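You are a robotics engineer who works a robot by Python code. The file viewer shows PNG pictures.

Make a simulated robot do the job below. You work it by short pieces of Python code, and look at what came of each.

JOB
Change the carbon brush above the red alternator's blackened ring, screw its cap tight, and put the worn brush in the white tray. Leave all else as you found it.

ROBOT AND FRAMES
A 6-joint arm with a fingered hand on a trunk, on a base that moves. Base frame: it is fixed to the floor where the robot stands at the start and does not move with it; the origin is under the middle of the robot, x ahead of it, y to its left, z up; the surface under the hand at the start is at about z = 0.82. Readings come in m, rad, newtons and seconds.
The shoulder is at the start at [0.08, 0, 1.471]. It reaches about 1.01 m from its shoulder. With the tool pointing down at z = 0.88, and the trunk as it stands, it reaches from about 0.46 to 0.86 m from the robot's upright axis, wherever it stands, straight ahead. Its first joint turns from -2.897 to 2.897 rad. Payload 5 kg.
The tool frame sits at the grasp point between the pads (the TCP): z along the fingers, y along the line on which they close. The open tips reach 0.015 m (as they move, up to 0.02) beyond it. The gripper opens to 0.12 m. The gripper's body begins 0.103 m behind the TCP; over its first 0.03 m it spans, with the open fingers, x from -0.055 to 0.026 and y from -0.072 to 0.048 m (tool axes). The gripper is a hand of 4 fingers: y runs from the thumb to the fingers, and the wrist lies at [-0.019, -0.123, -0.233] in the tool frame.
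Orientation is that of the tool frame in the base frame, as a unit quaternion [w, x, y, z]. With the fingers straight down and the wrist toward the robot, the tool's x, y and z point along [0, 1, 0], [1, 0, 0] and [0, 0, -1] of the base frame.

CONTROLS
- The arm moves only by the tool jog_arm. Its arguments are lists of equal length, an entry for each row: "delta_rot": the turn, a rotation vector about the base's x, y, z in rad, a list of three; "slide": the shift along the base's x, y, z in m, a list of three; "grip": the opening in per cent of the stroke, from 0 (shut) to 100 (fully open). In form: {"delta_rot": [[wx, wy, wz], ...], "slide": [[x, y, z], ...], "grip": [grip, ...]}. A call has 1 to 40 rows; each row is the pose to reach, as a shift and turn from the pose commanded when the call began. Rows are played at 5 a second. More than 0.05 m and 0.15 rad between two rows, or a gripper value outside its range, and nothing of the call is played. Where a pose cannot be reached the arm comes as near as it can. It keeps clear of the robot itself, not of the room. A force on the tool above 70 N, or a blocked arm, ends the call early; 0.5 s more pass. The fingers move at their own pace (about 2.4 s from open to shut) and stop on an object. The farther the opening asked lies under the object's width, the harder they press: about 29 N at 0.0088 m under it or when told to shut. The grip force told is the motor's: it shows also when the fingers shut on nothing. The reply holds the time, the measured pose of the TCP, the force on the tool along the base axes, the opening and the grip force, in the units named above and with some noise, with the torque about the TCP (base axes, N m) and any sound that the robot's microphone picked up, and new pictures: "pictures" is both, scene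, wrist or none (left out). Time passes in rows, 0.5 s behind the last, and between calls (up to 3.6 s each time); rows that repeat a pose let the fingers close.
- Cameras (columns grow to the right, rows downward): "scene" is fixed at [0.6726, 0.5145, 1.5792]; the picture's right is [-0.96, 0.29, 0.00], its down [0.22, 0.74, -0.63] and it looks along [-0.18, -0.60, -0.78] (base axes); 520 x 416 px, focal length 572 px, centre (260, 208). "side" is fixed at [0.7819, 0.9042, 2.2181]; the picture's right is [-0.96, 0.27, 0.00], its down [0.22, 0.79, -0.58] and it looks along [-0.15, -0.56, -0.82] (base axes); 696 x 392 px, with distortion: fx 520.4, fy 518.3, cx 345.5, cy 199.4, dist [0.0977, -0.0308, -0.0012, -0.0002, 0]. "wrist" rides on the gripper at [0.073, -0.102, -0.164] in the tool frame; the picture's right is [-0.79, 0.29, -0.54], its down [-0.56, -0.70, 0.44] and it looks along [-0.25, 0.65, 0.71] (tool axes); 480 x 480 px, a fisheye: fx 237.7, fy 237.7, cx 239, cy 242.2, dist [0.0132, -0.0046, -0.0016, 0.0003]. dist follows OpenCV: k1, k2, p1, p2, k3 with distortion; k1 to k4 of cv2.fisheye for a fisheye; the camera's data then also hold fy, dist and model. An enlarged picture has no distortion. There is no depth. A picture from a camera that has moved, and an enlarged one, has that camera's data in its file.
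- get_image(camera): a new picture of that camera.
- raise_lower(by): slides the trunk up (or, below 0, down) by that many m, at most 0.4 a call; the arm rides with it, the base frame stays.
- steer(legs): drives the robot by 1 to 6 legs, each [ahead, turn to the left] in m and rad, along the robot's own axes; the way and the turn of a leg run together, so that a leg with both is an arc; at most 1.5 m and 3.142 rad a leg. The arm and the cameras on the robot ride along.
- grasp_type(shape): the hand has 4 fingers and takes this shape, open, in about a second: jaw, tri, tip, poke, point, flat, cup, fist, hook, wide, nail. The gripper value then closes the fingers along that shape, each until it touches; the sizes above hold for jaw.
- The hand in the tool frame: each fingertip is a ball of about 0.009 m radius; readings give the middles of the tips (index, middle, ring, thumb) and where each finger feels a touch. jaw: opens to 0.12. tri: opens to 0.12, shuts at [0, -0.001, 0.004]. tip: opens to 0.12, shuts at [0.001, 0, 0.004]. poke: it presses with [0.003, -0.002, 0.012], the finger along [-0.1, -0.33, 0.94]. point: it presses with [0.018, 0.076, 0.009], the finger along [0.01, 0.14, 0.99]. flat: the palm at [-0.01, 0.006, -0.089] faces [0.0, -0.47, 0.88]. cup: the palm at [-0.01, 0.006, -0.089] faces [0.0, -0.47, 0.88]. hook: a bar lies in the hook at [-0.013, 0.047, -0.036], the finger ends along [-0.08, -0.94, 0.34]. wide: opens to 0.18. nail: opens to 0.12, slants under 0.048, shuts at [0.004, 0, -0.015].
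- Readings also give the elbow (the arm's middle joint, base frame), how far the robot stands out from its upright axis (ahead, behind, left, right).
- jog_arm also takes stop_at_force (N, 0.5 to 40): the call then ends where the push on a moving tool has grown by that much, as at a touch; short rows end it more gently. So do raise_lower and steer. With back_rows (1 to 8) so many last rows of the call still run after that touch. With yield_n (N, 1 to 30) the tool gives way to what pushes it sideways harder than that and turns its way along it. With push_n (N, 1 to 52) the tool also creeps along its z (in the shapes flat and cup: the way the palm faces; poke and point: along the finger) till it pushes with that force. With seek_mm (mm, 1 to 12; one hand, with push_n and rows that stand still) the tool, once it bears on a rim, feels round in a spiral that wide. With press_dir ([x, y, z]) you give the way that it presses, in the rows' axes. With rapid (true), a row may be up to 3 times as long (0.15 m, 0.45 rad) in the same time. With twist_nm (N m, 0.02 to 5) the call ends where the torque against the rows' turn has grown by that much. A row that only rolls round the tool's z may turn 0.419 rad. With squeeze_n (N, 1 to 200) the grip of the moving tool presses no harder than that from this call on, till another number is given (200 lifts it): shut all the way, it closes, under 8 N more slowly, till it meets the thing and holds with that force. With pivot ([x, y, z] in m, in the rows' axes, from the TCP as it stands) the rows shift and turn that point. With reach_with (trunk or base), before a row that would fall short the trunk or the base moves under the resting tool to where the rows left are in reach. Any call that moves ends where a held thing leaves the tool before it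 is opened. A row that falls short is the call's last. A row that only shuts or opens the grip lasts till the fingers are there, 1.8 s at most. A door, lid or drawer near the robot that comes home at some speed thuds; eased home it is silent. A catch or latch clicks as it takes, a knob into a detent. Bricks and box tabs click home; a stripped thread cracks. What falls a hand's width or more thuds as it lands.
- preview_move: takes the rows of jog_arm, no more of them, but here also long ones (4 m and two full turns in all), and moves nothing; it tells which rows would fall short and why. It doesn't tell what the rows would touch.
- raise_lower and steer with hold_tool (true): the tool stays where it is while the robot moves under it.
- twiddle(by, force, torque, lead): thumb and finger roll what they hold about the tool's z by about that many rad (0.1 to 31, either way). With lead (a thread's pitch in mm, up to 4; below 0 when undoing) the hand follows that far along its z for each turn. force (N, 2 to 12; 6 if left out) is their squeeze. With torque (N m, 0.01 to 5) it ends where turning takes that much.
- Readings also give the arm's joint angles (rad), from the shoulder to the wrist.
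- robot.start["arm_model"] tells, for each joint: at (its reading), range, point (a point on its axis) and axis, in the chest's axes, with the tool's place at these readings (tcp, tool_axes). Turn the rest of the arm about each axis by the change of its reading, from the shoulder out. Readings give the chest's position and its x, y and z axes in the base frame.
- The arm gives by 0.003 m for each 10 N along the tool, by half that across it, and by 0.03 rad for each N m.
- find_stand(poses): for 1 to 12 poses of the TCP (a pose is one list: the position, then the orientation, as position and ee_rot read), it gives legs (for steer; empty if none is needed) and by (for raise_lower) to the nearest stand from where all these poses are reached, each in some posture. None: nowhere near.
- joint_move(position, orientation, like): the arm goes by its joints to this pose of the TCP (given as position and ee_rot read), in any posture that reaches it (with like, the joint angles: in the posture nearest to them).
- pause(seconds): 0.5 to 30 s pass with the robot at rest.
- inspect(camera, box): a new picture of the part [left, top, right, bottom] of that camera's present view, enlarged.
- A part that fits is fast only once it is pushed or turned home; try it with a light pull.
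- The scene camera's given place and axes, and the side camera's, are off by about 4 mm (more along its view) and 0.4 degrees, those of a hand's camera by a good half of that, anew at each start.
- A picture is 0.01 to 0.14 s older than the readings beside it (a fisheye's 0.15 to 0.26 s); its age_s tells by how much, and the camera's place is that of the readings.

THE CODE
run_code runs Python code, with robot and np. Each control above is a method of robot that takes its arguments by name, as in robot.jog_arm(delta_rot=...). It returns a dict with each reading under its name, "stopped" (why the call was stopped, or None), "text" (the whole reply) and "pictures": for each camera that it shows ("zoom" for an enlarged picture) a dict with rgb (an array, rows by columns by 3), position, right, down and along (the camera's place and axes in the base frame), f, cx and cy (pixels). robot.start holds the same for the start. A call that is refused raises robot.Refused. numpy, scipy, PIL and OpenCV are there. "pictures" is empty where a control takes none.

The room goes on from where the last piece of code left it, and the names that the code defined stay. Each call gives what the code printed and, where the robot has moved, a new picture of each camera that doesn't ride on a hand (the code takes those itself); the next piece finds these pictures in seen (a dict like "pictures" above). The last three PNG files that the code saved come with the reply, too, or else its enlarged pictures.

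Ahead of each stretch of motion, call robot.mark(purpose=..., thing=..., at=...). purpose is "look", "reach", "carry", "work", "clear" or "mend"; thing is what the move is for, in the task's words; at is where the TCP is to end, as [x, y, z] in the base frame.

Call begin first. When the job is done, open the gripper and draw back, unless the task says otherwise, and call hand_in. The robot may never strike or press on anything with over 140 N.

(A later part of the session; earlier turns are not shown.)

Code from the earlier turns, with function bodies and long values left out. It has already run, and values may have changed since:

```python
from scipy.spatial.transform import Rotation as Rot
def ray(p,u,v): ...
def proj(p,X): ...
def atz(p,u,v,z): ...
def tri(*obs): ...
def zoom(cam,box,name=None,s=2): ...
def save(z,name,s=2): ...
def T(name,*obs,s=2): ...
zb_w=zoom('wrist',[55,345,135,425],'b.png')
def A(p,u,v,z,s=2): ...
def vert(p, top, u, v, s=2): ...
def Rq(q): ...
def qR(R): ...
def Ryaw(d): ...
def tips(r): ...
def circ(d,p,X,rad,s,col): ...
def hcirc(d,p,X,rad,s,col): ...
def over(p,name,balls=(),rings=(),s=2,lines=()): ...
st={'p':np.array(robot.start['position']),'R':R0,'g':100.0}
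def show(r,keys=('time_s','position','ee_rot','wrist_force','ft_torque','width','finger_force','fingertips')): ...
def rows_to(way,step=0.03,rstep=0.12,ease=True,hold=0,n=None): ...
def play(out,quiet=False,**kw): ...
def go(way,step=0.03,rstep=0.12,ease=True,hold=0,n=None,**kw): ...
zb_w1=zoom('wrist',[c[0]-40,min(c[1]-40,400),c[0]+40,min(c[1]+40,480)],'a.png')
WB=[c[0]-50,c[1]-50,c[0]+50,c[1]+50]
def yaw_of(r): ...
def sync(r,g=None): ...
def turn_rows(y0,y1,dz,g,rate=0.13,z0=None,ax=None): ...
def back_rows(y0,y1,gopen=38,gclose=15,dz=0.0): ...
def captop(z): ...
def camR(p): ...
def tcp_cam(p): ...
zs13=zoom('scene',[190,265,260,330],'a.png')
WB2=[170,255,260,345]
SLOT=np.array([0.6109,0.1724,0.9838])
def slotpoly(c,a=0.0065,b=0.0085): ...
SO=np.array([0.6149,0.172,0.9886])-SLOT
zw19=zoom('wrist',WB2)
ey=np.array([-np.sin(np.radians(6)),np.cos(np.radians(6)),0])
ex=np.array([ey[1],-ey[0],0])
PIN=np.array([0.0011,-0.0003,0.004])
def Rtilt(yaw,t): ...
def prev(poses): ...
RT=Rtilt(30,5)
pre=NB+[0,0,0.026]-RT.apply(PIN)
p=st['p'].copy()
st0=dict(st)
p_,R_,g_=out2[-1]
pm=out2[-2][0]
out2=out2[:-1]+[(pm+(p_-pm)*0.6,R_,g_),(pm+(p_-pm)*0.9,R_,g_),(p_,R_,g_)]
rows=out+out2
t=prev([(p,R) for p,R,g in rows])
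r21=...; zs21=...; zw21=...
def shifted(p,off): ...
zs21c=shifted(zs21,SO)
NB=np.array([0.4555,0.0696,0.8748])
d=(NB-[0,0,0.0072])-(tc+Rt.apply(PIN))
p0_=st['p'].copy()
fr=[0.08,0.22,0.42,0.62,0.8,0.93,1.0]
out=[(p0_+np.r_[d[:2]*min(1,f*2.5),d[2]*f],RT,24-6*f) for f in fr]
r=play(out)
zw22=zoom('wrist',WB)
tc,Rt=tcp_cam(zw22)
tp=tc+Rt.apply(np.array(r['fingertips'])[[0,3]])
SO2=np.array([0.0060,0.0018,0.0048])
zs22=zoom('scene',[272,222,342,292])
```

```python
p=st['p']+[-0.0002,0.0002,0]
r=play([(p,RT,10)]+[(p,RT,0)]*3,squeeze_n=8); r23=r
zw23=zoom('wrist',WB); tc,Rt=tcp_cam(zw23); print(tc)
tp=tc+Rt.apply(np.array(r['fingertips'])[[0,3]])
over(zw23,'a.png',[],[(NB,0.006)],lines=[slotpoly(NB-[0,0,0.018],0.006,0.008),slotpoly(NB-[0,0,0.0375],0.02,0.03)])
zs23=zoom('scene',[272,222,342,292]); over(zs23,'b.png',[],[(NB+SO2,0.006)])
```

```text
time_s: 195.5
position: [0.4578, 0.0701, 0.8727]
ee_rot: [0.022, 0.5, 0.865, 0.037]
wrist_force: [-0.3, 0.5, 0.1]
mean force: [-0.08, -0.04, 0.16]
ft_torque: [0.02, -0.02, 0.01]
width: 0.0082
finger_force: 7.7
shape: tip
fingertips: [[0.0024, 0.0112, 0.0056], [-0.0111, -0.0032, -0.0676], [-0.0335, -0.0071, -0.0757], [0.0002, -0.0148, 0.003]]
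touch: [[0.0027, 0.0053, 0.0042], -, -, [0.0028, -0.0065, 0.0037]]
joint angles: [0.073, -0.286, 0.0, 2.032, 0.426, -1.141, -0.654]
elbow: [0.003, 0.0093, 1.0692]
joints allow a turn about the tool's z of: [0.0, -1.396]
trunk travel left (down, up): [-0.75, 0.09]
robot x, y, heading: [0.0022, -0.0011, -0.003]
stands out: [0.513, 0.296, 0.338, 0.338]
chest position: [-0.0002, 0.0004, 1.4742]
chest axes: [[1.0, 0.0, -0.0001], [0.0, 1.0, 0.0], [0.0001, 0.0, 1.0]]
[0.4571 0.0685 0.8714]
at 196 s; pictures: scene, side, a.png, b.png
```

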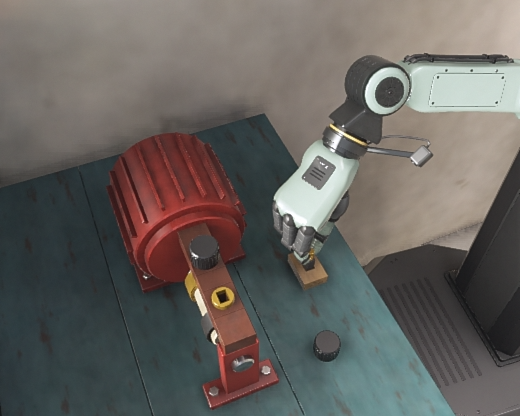

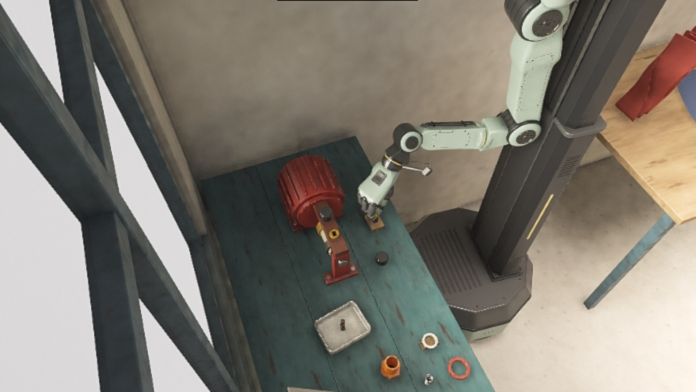

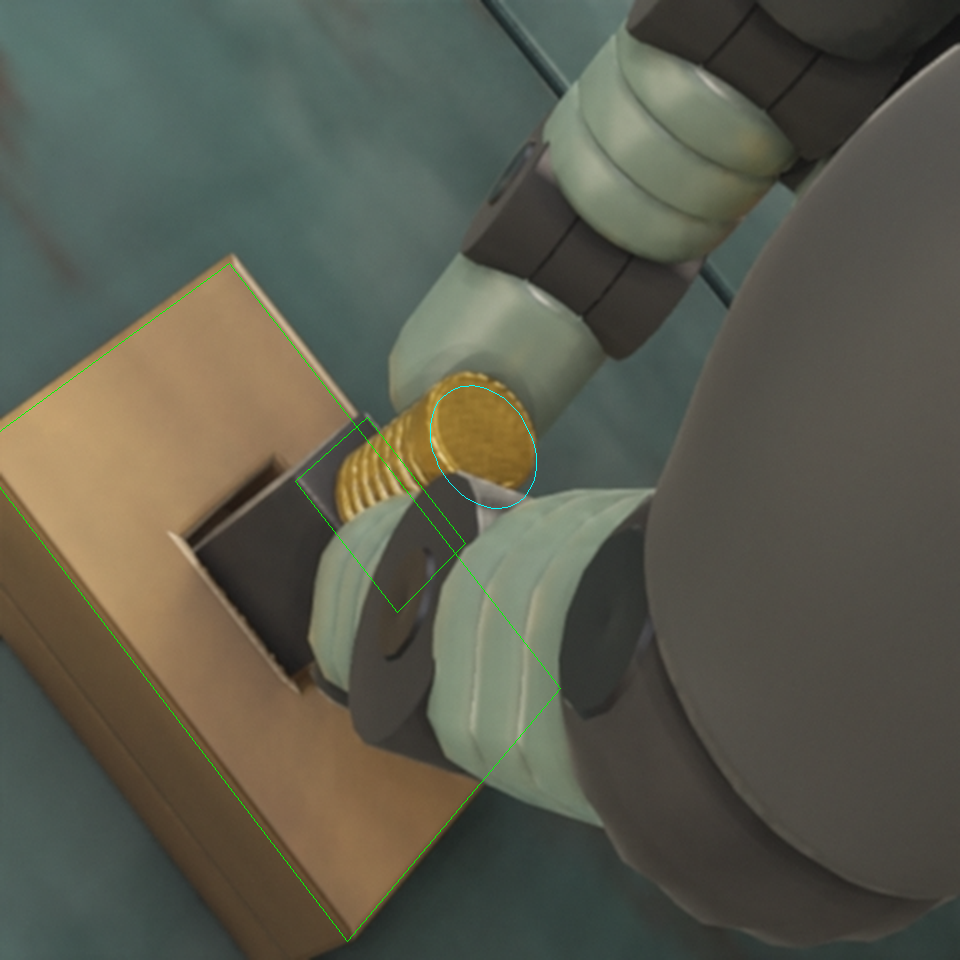

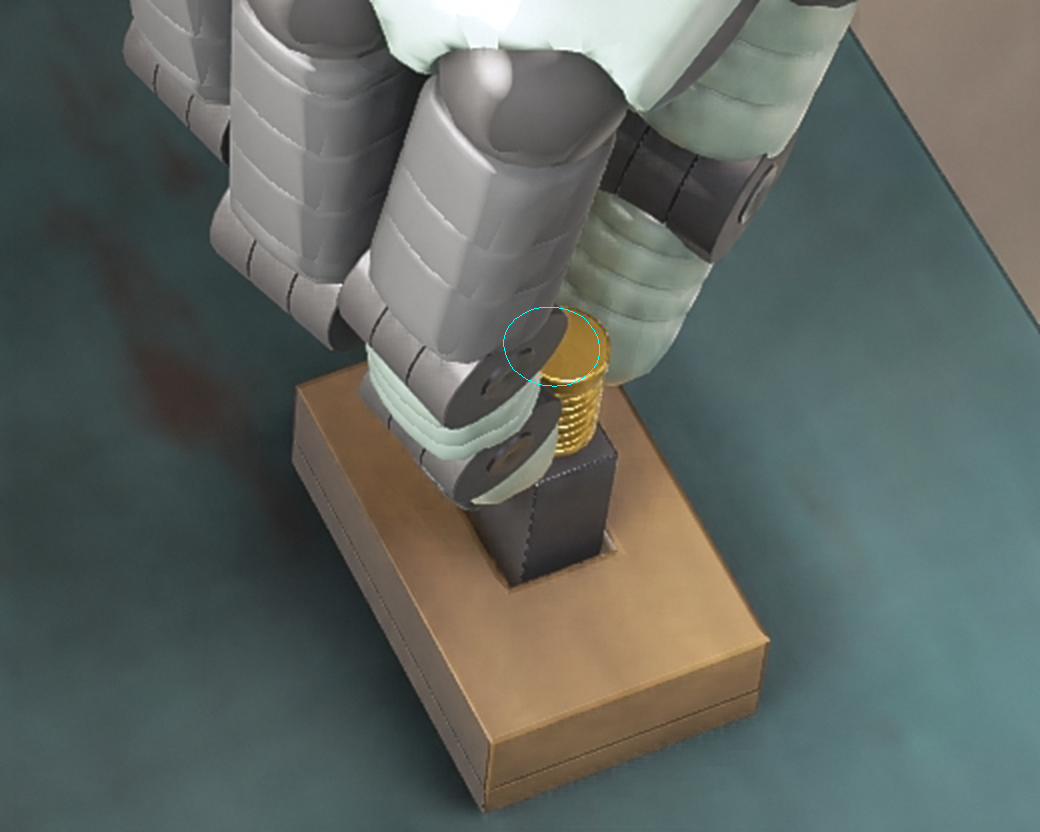

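```python
robot.mark(purpose='carry',thing='new brush',at=[0.611,0.171,0.999])
p=st['p'].copy()
dz=[0.001,0.003,0.007,0.012,0.018,0.025,0.031,0.035]
out=[(p+[0.0004*min(1,(i+1)/2),0,d],RT,0) for i,d in enumerate(dz)]
print(prev([(p,R) for p,R,g in out]))
r=play(out); r24=r
zw24=zoom('wrist',WB2); tc,Rt=tcp_cam(zw24); print(tc); save(zw24,'a.png')
zs24=zoom('scene',[272,222,342,292],'b.png')
```

```text
every row is in reach
time_s: 197.5
position: [0.4567, 0.0701, 0.9067]
ee_rot: [0.022, 0.5, 0.865, 0.037]
wrist_force: [-0.1, -0.4, 0.1]
ft_torque: [0.0, 0.02, -0.03]
width: 0.0082
finger_force: 8.1
shape: tip
fingertips: [[0.0024, 0.0112, 0.0056], [-0.0107, -0.0037, -0.0687], [-0.0334, -0.0046, -0.0777], [0.0002, -0.0148, 0.003]]
touch: [[0.0029, 0.0051, 0.0044], -, -, [0.0027, -0.0058, 0.0041]]
joint angles: [0.072, -0.276, 0.0, 2.129, 0.407, -1.239, -0.607]
elbow: [0.0043, 0.0041, 1.0689]
joints allow a turn about the tool's z of: [0.0, -1.222]
trunk travel left (down, up): [-0.75, 0.09]
robot x, y, heading: [0.0022, -0.0011, -0.003]
stands out: [0.513, 0.296, 0.338, 0.338]
chest position: [-0.0003, 0.0004, 1.4742]
chest axes: [[1.0, 0.0, 0.0], [0.0, 1.0, 0.0], [0.0, 0.0, 1.0]]
[0.4572 0.0684 0.9063]
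at 198 s; pictures: scene, side, a.png, b.png
```

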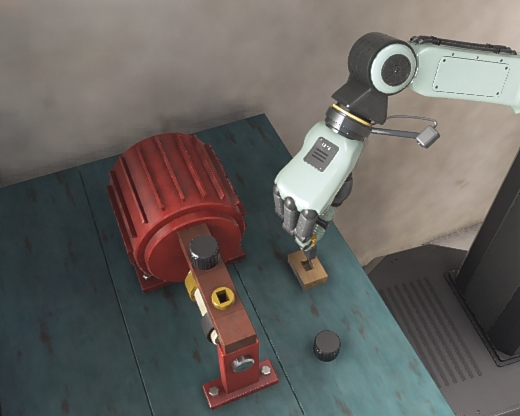

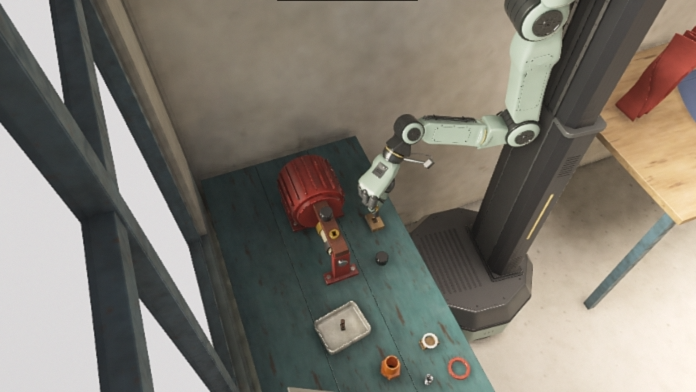

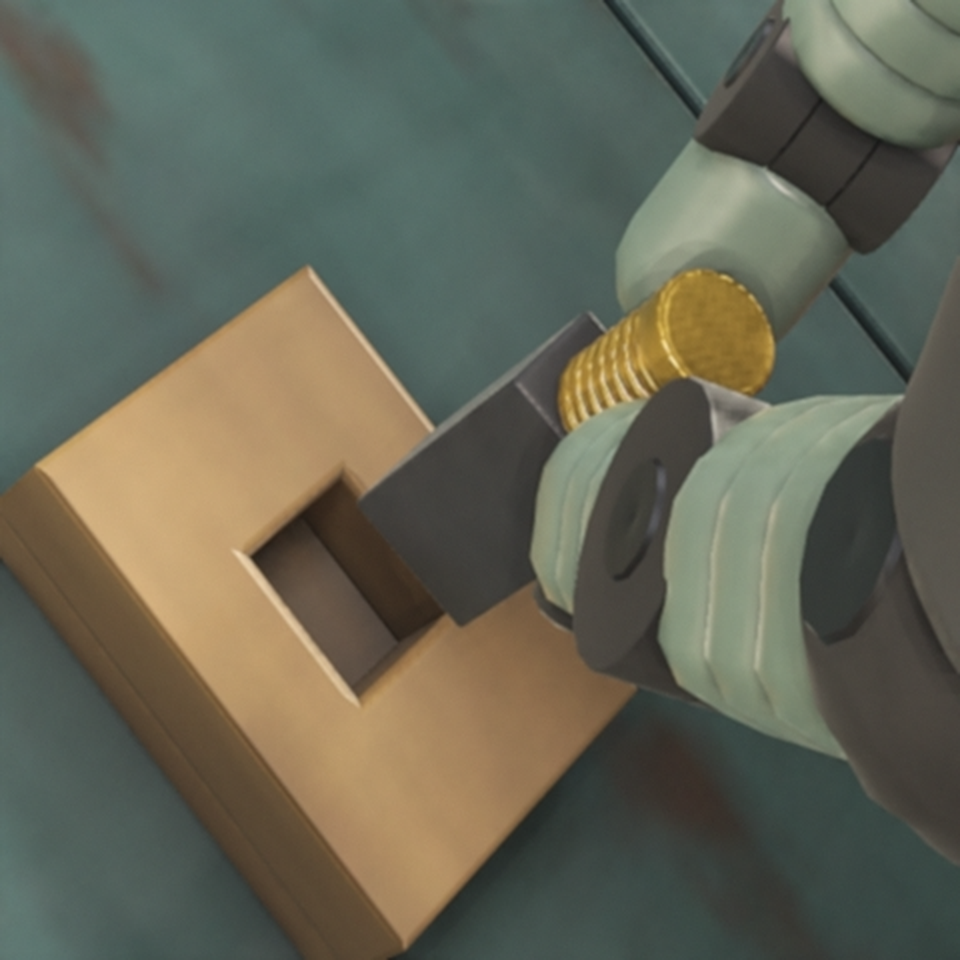

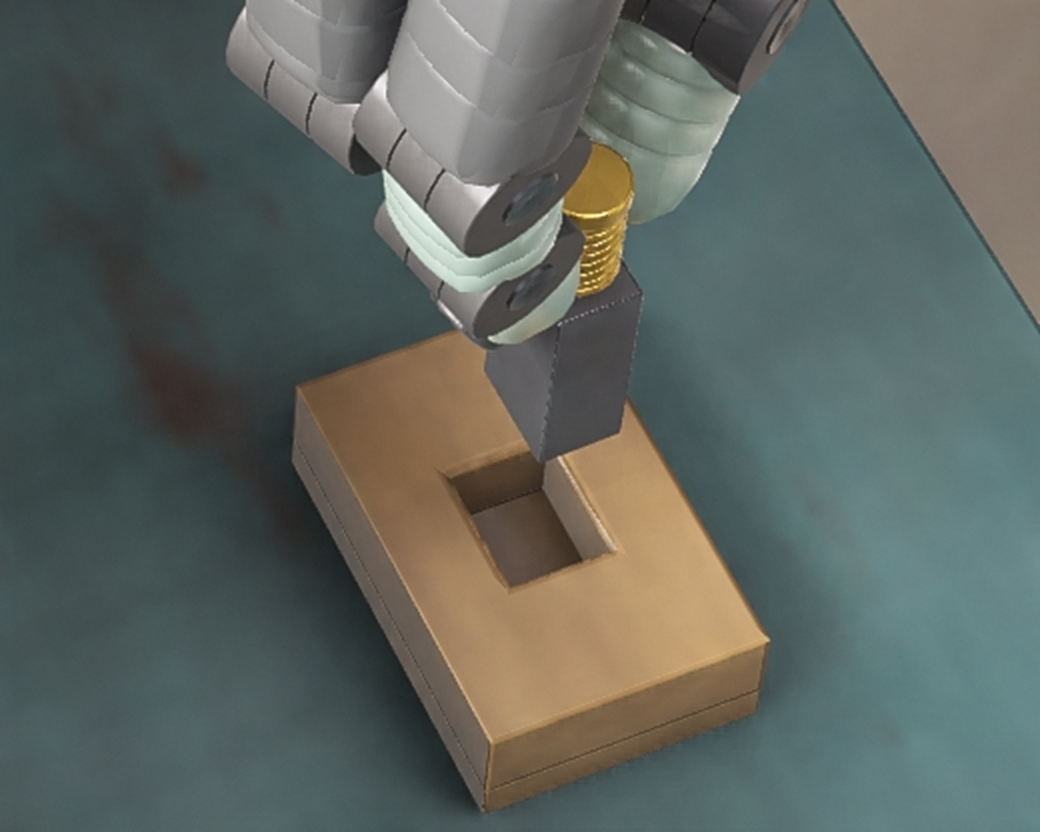

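```python
from scipy.optimize import least_squares
def px(p,X,s=2): return (proj(p,X)+.5)*s-.5
# reference points from the wrist camera (bar top 0.9757, neck 0.9838, block top 0.8375)
ref=[]
for q,qs in [((108,632),(768,545)),((438,812),(615,210)),((273,311),(374,693))]:
    ref.append((A(zw19,*q,0.9757),zs13,qs))
for q,qs in [((295,551),(588,453)),((343,446),(459,498))]:
    ref.append((A(zw19,*q,0.9838),zs13,qs))
for q,qs in [((309,266),(493,742)),((39,468),(768,639)),((403,948),(566,293))]:
    ref.append((A(zw24,*q,0.8375),zs24,qs))
for X,_,_ in ref: print(X)
def adj(p,v):
    q=dict(p); R=Rot.from_rotvec(v[3:6]); q['position']=p['position']+v[:3]
    for k in('right','down','along'): q[k]=R.apply(p[k])
    return q
def res(v): return np.r_[np.concatenate([px(adj(p,v),X)-np.array(q) for X,p,q in ref])/3, v[:3]/0.01, v[3:]/0.007]
sol=least_squares(res,np.zeros(6)); SV=sol.x; print(SV,np.round(sol.fun[:-6]*3,1))
def bpt(i,j,k,dim): 
    a,b,h,H=dim
    return np.array([i*a,j*b,[0,h,H][k]])
def fitbrush(obs,x0,dim=(0.006,0.008,0.032,0.05),freedim=False):
    def f(v):
        R=Rot.from_rotvec(v[3:6])*Rot.from_euler('z',6,degrees=True); d=v[6:10] if freedim else dim
        return np.concatenate([px(p,v[:3]+R.apply(bpt(*ijk,d)))-np.array(q) for p,ijk,q in obs])
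    s=least_squares(f,np.r_[x0,0,0,0,dim] if freedim else np.r_[x0,0,0,0],x_scale=1e-3)
    print('bottom',s.x[:3],'rot deg',np.degrees(s.x[3:6]),'dim',s.x[6:],'res',np.round(s.fun,1)); return s.x
S=adj(zs24,SV)
obs=[(zw24,(-1,1,0),(358,503)),(zw24,(-1,-1,0),(461,626)),(zw24,(-1,1,1),(515,380)),(zw24,(1,1,1),(589,312)),(zw24,(0,0,2),(720,333)),
     (S,(1,1,0),(541,462)),(S,(-1,1,0),(620,433)),(S,(1,-1,0),(485,369)),(S,(1,1,1),(558,326)),(S,(-1,1,1),(642,296)),(S,(0,0,2),(588,178))]
b1=fitbrush(obs,[0.455,0.07,0.86]); b2=fitbrush(obs,[0.455,0.07,0.86],freedim=True)
```

```text
[0.5905 0.1903 0.9757]
[0.5951 0.1485 0.9757]
[0.6313 0.1944 0.9757]
[0.6059 0.1793 0.9838]
[0.6189 0.1807 0.9838]
[0.4743 0.1021 0.8375]
[0.4339 0.0976 0.8375]
[0.4401 0.0374 0.8375]
[-0.0065  0.0186  0.0211 -0.0049 -0.0098  0.0039] [ 5.6  3.   1.1 -4.3 -1.3  2.4 -2.3 -2.  -1.   0.4 -3.6  1.3 -0.4 -0.6
  1.6 -0.3]
bottom [0.4549 0.0691 0.8618] rot deg [-1.4844 -0.8155  0.8045] dim [] res [ 1.8 -1.3  2.3  2.8  0.4  0.7  4.9 -2.9 -1.7  3.  -0.3  1.9  3.   0.5
  1.6  0.3  2.3  0.8  2.9 -0.  -1.9  4.1]
bottom [0.4549 0.0691 0.8616] rot deg [-1.6216 -0.9828  0.4919] dim [0.0059 0.0079 0.0319 0.0509] res [ 2.8 -0.6  1.   1.6 -0.2  1.8  3.2  0.1  0.8 -0.4 -0.6  1.4  1.   1.2
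  2.8  1.2  2.8  1.   1.7  1.4 -0.2  1.5]
at 198 s; pictures: none, as the robot has not moved
```

```python
rb=Rot.from_rotvec(np.radians([-1.55,-0.9,0.6]))
off=np.array([0.4549,0.0691,0.8617])-tc
RI=rb.inv()*RT; offI=rb.inv().apply(off); print(off,offI,st['p'])
hover=SLOT+[0,0,0.0065]-offI; print(hover)
rows=rows_to([([0.466,0.09,0.96],None,0),([0.49,0.13,1.02],RI,0),([0.535,0.162,1.052],RI,0),([0.585,0.171,1.054],RI,0),([hover[0]-0.003,hover[1],1.046],RI,0),(hover,RI,0)],step=0.022)
t=prev([(p,R) for p,R,g in rows]); print(t,len(rows))
if t.startswith('every'):
    r=play(rows); r25=r
    zw25=zoom('wrist',WB2); tc,Rt=tcp_cam(zw25); print(tc); save(zw25,'a.png')
    zs25=zoom('scene',[190,255,260,320],'b.png')
```

```text
[-0.0023  0.0007 -0.0446] [-0.0029  0.0019 -0.0445] [0.4568 0.0694 0.9072]
[0.6138 0.1705 1.0348]
every row is in reach 18
time_s: 201.5
position: [0.6143, 0.1694, 1.0334]
ee_rot: [0.007, 0.504, 0.862, 0.047]
wrist_force: [0.1, -0.8, -0.6]
ft_torque: [0.02, 0.02, 0.0]
width: 0.0082
finger_force: 7.8
shape: tip
fingertips: [[0.0024, 0.0112, 0.0056], [-0.0107, -0.0037, -0.0687], [-0.0334, -0.0046, -0.0777], [0.0002, -0.0148, 0.003]]
touch: [[0.003, 0.0045, 0.0039], -, -, [0.0036, -0.006, 0.0047]]
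joint angles: [-0.176, 0.234, 0.0, 1.963, 0.25, -1.501, -0.253]
elbow: [0.2111, 0.0219, 1.0841]
joints allow a turn about the tool's z of: [1.571, -1.396]
trunk travel left (down, up): [-0.75, 0.09]
robot x, y, heading: [0.0022, -0.0011, -0.003]
stands out: [0.672, 0.296, 0.338, 0.338]
chest position: [-0.0002, 0.0004, 1.4742]
chest axes: [[1.0, 0.0, -0.0001], [0.0, 1.0, 0.0], [0.0001, 0.0, 1.0]]
[0.6151 0.1686 1.0331]
at 202 s; pictures: scene, side, a.png, b.png
```

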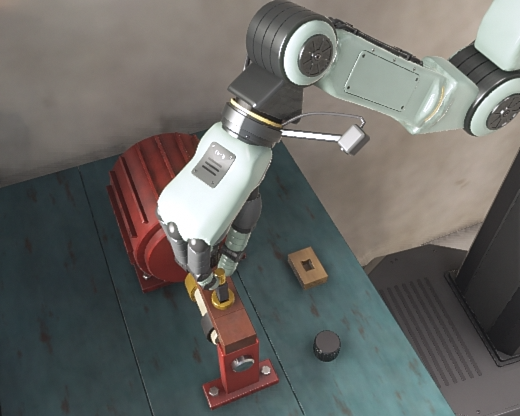

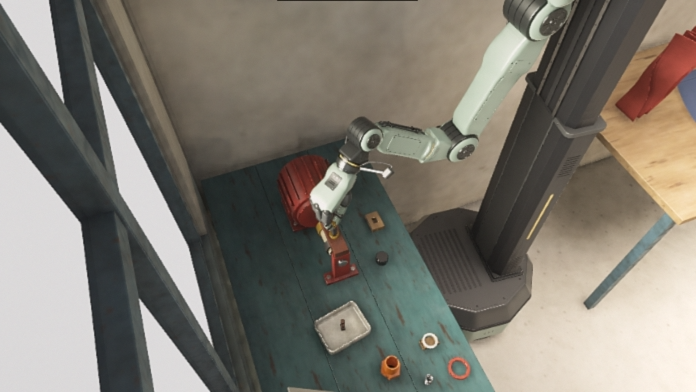

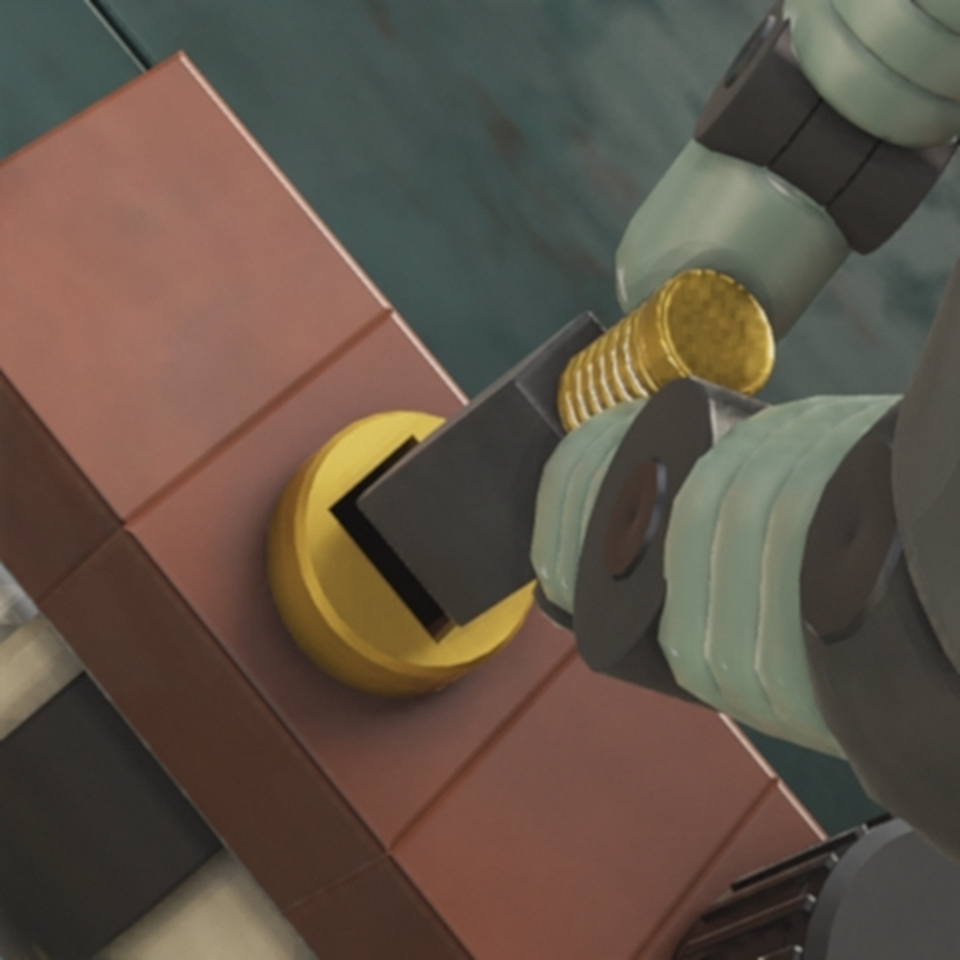

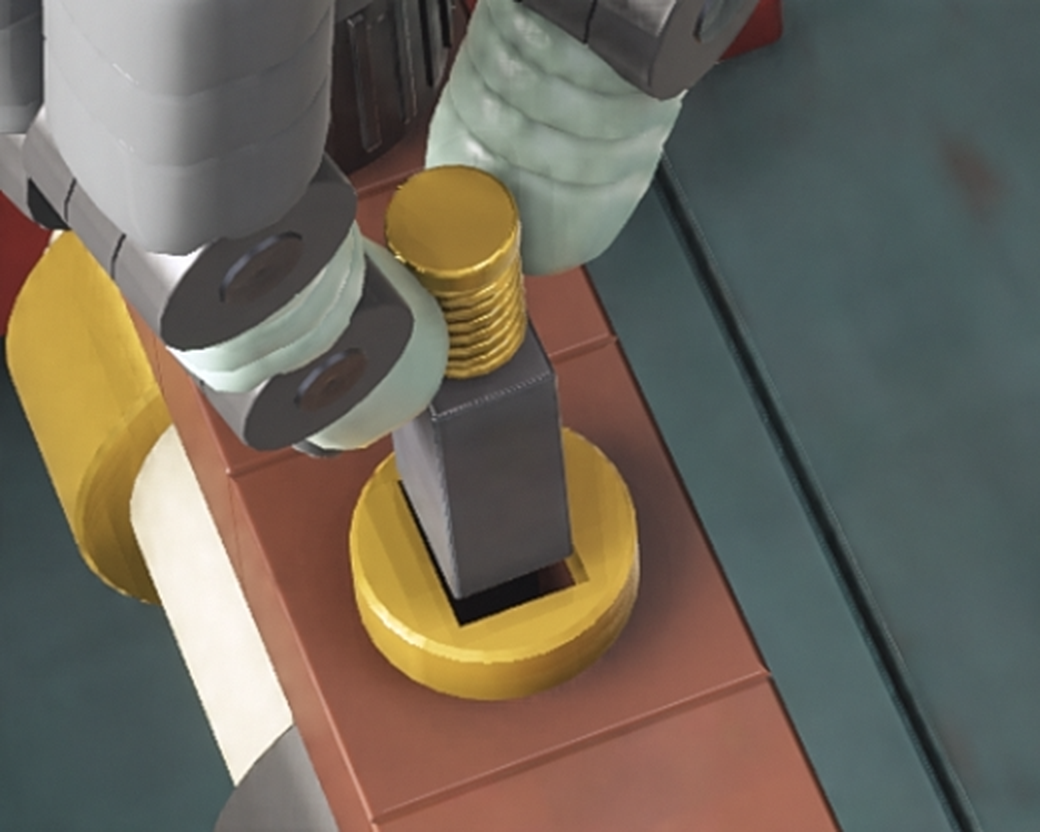

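```python
def align(zw,zs,slot_w,slot_s,br_w,br_s):
    S=adj(zs,SV)
    # slot: centre and yaw from the wrist picture at the known height; the scene camera is then shifted to agree
    def f(v):
        R=Rot.from_euler('z',6+v[2],degrees=True); c=np.array([v[0],v[1],0.9838]); S2=shifted(S,v[3]*S['right']+v[4]*S['down'])
        return np.concatenate([px(zw,c+R.apply([i*v[5],j*v[6],0]))-q for (i,j),q in slot_w]+[px(S2,c+R.apply([i*v[5],j*v[6],0]))-q for (i,j),q in slot_s])
    s=least_squares(f,[0.611,0.172,0,0,0,0.0065,0.0085],x_scale=[1e-3,1e-3,1,1e-3,1e-3,1e-3,1e-3]); v=s.x; print('slot',v,np.round(s.fun,1))
    S2=shifted(S,v[3]*S['right']+v[4]*S['down']); c=np.array([v[0],v[1],0.9838])
    b=fitbrush([(zw,k,q) for k,q in br_w]+[(S2,k,q) for k,q in br_s],c,freedim=True)
    d=b[:3]-c; print('brush foot - slot (mm): across %.2f along %.2f up %.2f; yaw diff %.2f'%(d@ex*1e3,d@ey*1e3,d[2]*1e3,np.degrees(b[5])-v[2]))
    return d,b,c
BRW=[((-1,1,0),(357,504)),((-1,-1,0),(461,627)),((-1,1,1),(515,380)),((1,1,1),(590,311)),((0,0,2),(720,333))]
SLS=[((1,-1),(398,482)),((1,1),(459,626)),((-1,1),(588,581))]
d,b,c=align(zw25,zs25,[((-1,1),(329,510)),((-1,-1),(438,643)),((1,1),(414,435))],SLS,BRW,
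   [((1,1,0),(455,598)),((-1,1,0),(573,555)),((1,-1,0),(398,473)),((1,1,1),(435,417)),((-1,1,1),(555,374)),((0,0,2),(451,222))])
zw25b=zoom('wrist',[195,292,235,332],'a.png'); zs25b=zoom('scene',[208,287,238,309],'b.png')
```

```text
slot [ 0.6124  0.1714 -0.1492 -0.0007  0.0003  0.0066  0.0086] [-0.  -0.9 -0.   1.2  0.1 -0.4  0.7  0.8  0.   0.4 -0.7 -1.2]
bottom [0.6129 0.171  0.9868] rot deg [ 0.2731 -0.138   1.3885] dim [0.0059 0.0078 0.0329 0.0514] res [ 0.   0.5 -1.5 -1.2 -0.8  1.8 -0.  -1.5 -3.1 -0.9  1.8  1.6 -1.4  0.1
 -0.4 -2.6 -1.   0.8 -1.9 -1.5 -1.3 -2.4]
brush foot - slot (mm): across 0.47 along -0.50 up 3.02; yaw diff 1.54
at 202 s; pictures: a.png, b.png
```

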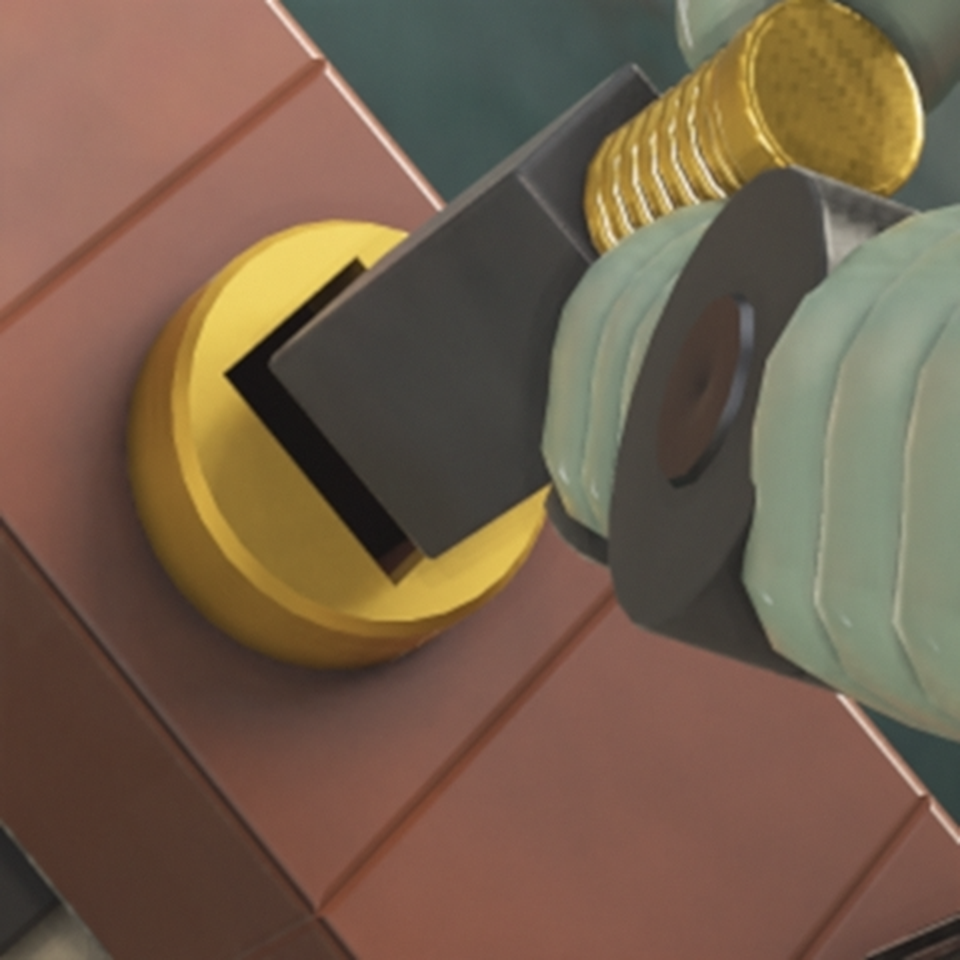

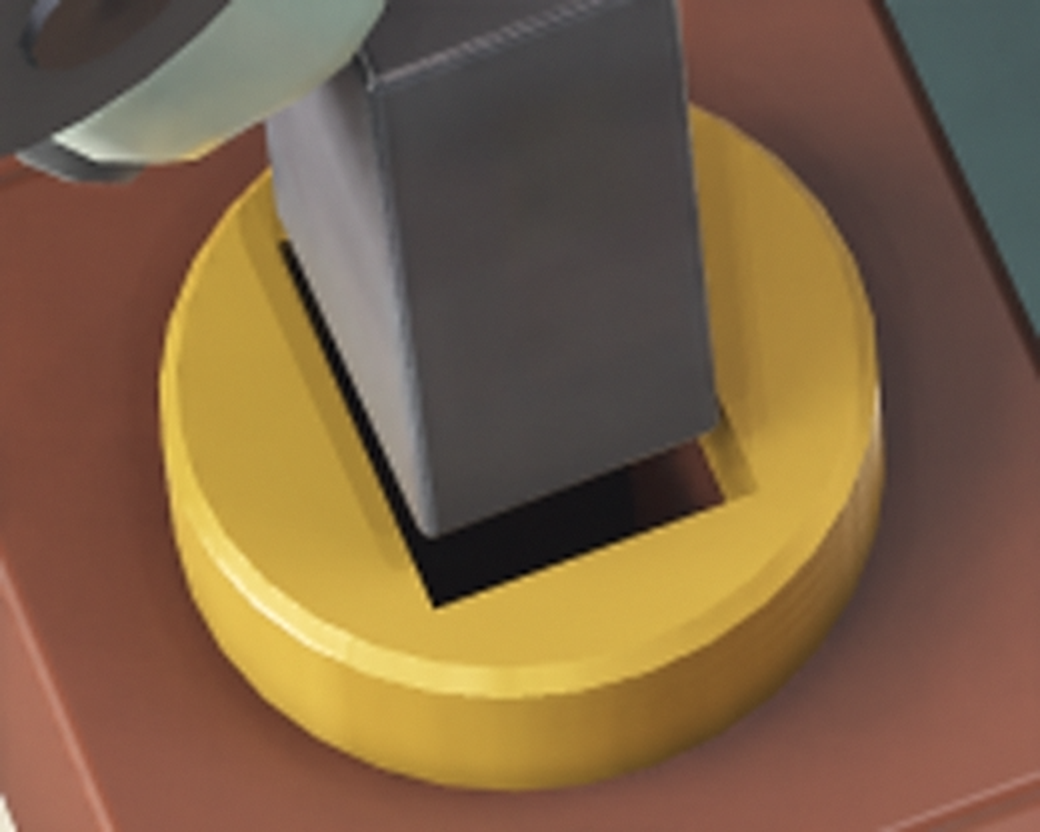

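```python
robot.mark(purpose='work',thing='new brush (into the holder)',at=[0.6135,0.171,1.0])
RI=Rot.from_euler('z',-1.0,degrees=True)*RI
r=go([(st['p']-0.00045*ex+0.0005*ey+[0,0,-0.0018],RI,0)],n=2,quiet=True); print(r['position'],r['wrist_force'],r['stopped'])
zw26=zoom('wrist',WB2); print(tcp_cam(zw26)[0]); save(zw26,'a.png')
zs26=zoom('scene',[190,255,260,320],'b.png')
```

```text
[0.6132, 0.1702, 1.0316] [-0.4, -0.6, 0.2] None
[0.6122 0.1705 1.0314]
at 202 s; pictures: scene, side, a.png, b.png
```

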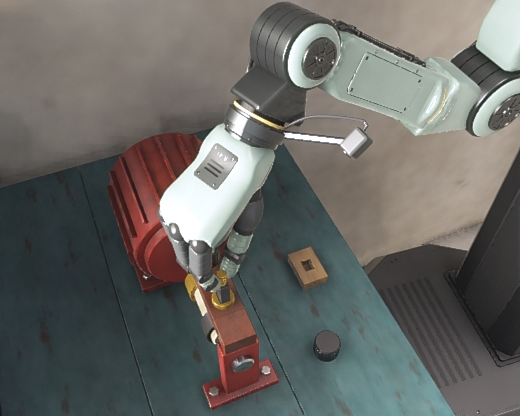

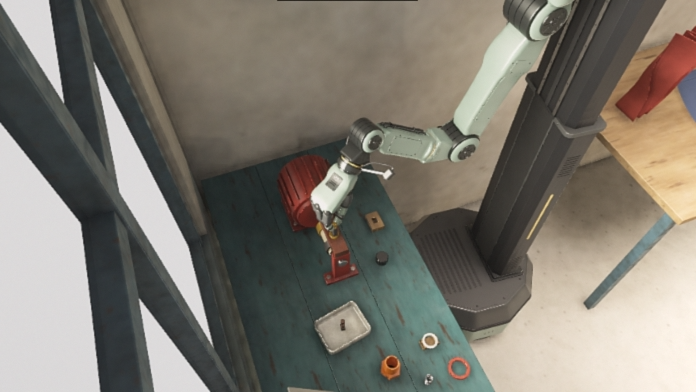

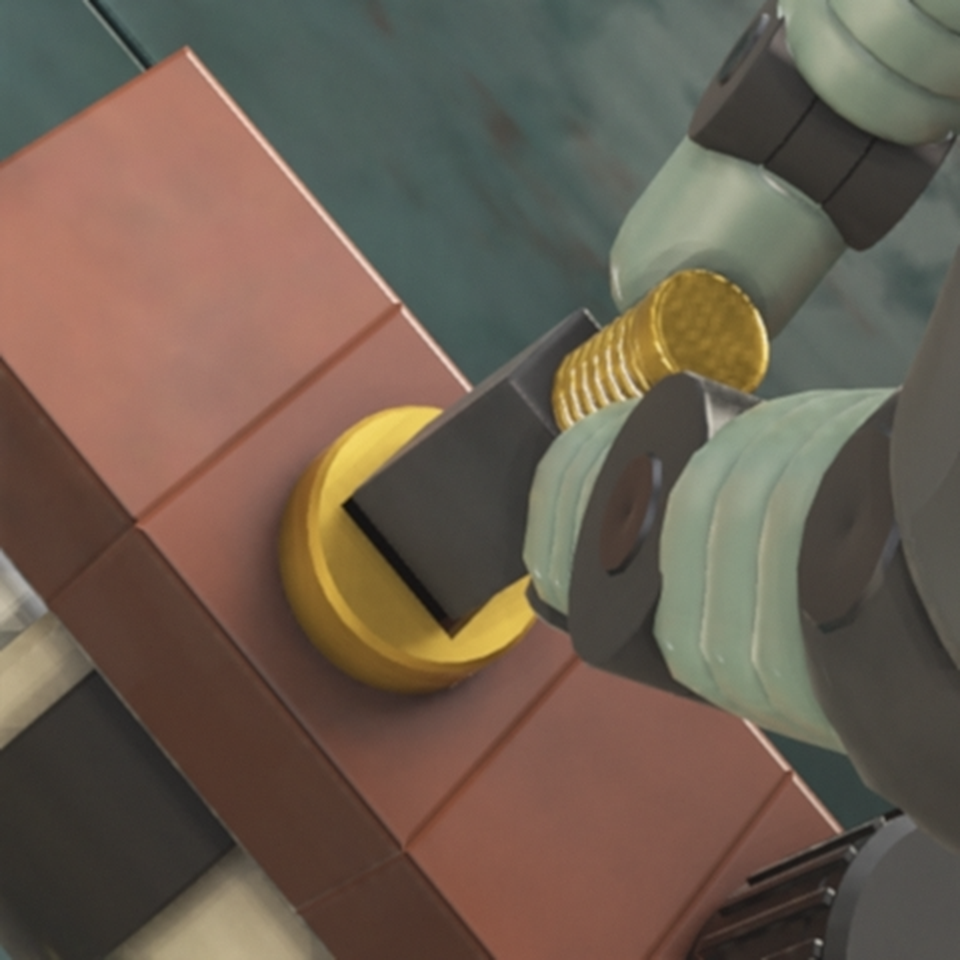

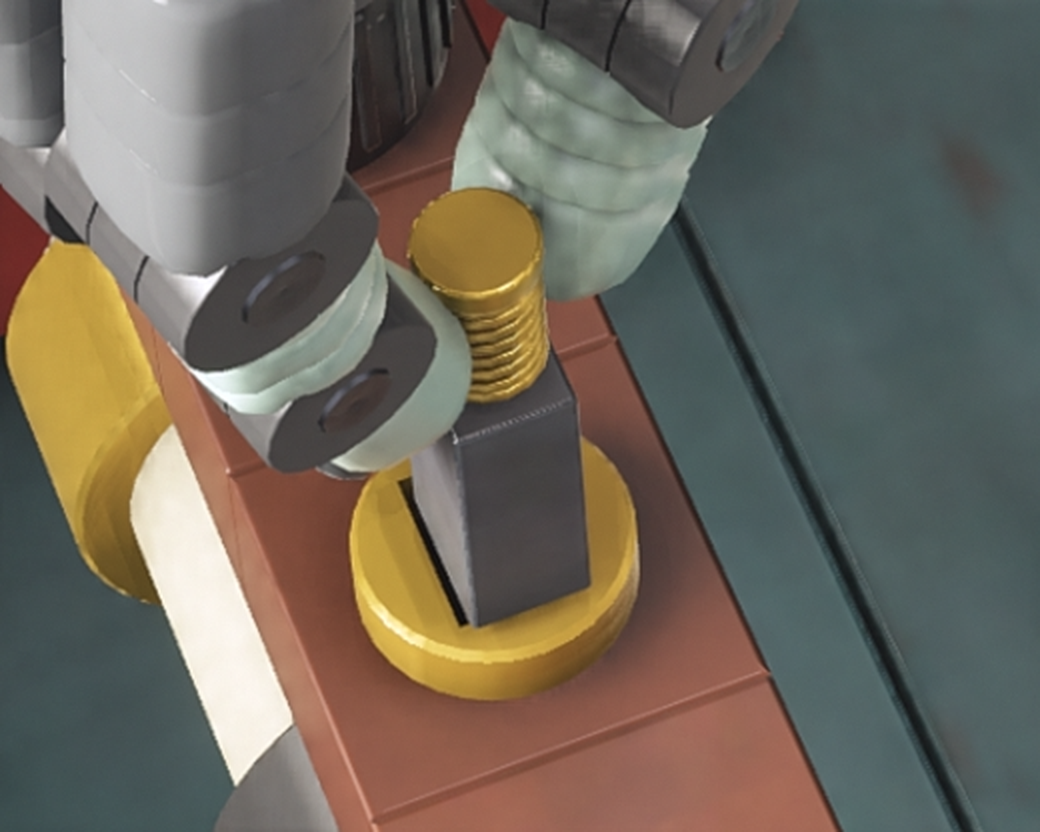

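```python
zw26b=zoom('wrist',[195,292,235,332],'a.png'); zs26b=zoom('scene',[208,287,238,309],'b.png')
BRW2=[((-1,1,0),(352,499)),((-1,-1,0),(456,622)),((-1,1,1),(510,378)),((1,1,1),(586,308)),((0,0,2),(714,332))]
d,b,c=align(zw26,zs26,[((-1,1),(342,506)),((-1,-1),(452,638))],SLS,BRW2,
   [((1,1,0),(476,628)),((-1,1,0),(591,585)),((1,1,1),(457,441)),((-1,1,1),(576,398)),((0,0,2),(476,243))])
```

```text
slot [ 0.6099  0.1731 -0.3251 -0.0035 -0.0004  0.0066  0.0086] [-0.4 -0.9  0.4  0.9  0.9  0.8 -0.4  0.3 -0.4 -1.2]
bottom [0.6097 0.174  0.9843] rot deg [ 0.7914 -0.762   2.0412] dim [0.0058 0.0082 0.0336 0.052 ] res [ -7.6  -0.9  -2.3   0.2  -7.4  -1.3 -10.5  -4.9  -8.6  -0.5  -2.5  -3.
  -6.5  -3.7  -3.3  -4.7  -6.9  -6.2  -8.8  -7.4]
brush foot - slot (mm): across -0.09 along 0.95 up 0.52; yaw diff 2.37
at 202 s; pictures: a.png, b.png
```

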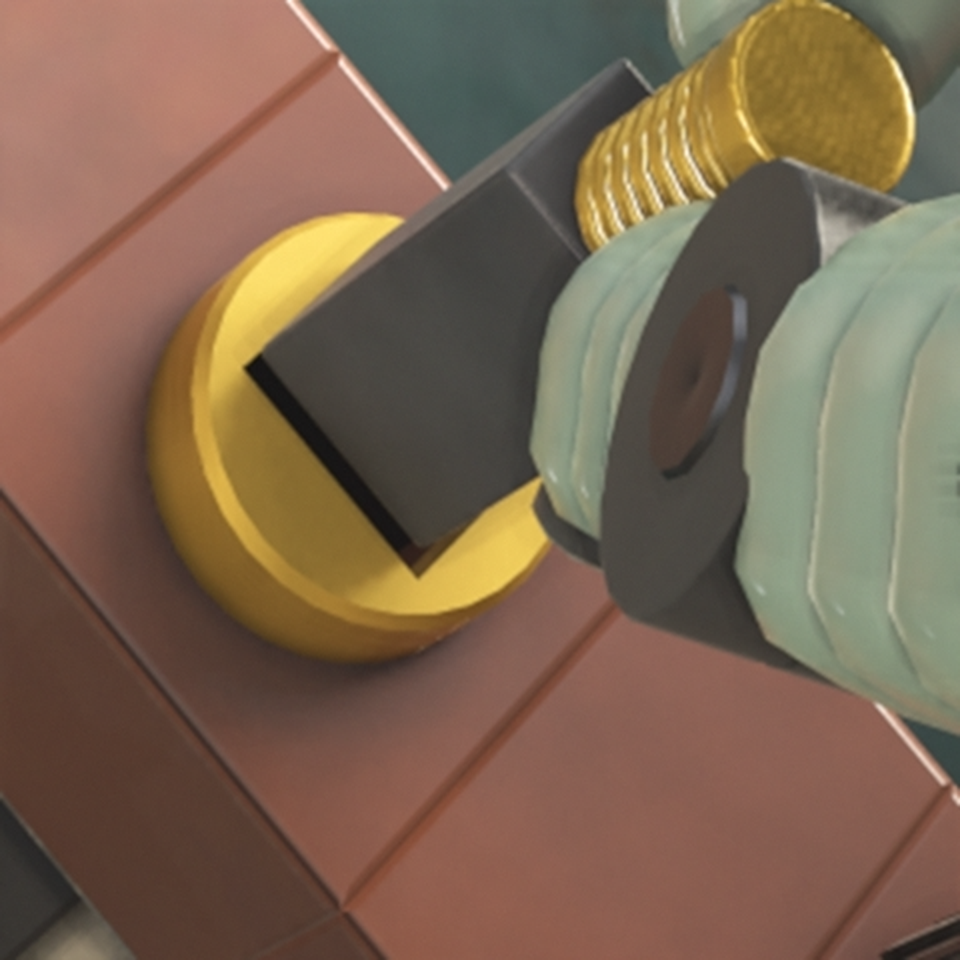

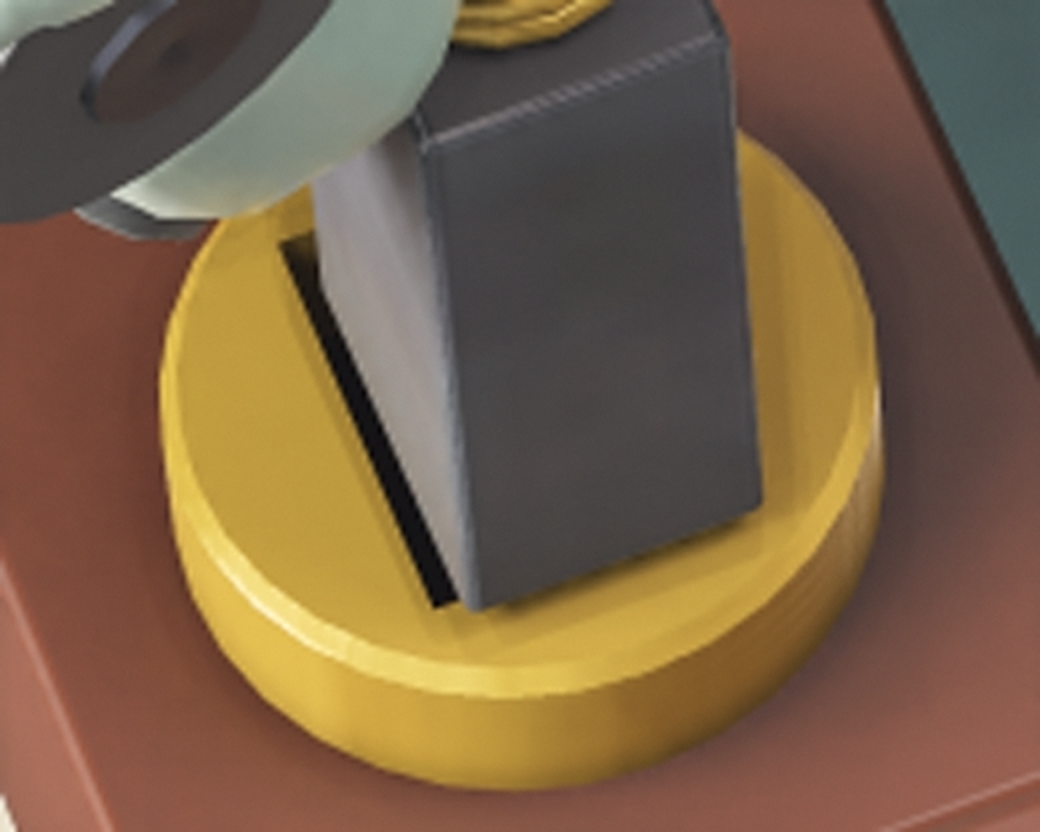

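```python
r=robot.pause(seconds=0.6); print(r['time_s'],r['position'],r['mean force'])
zw27b=zoom('wrist',[195,292,235,332],'a.png'); zs27b=zoom('scene',[208,287,238,309],'b.png'); print(zw27b['age_s'],zs27b['age_s'],tcp_cam(zw27b)[0])
```

```text
202.7 [0.6132, 0.1702, 1.0315] [-0.24, -0.13, -0.04]
0.219 0.081 [0.6122 0.1704 1.0314]
at 203 s; pictures: scene, side, a.png, b.png
```

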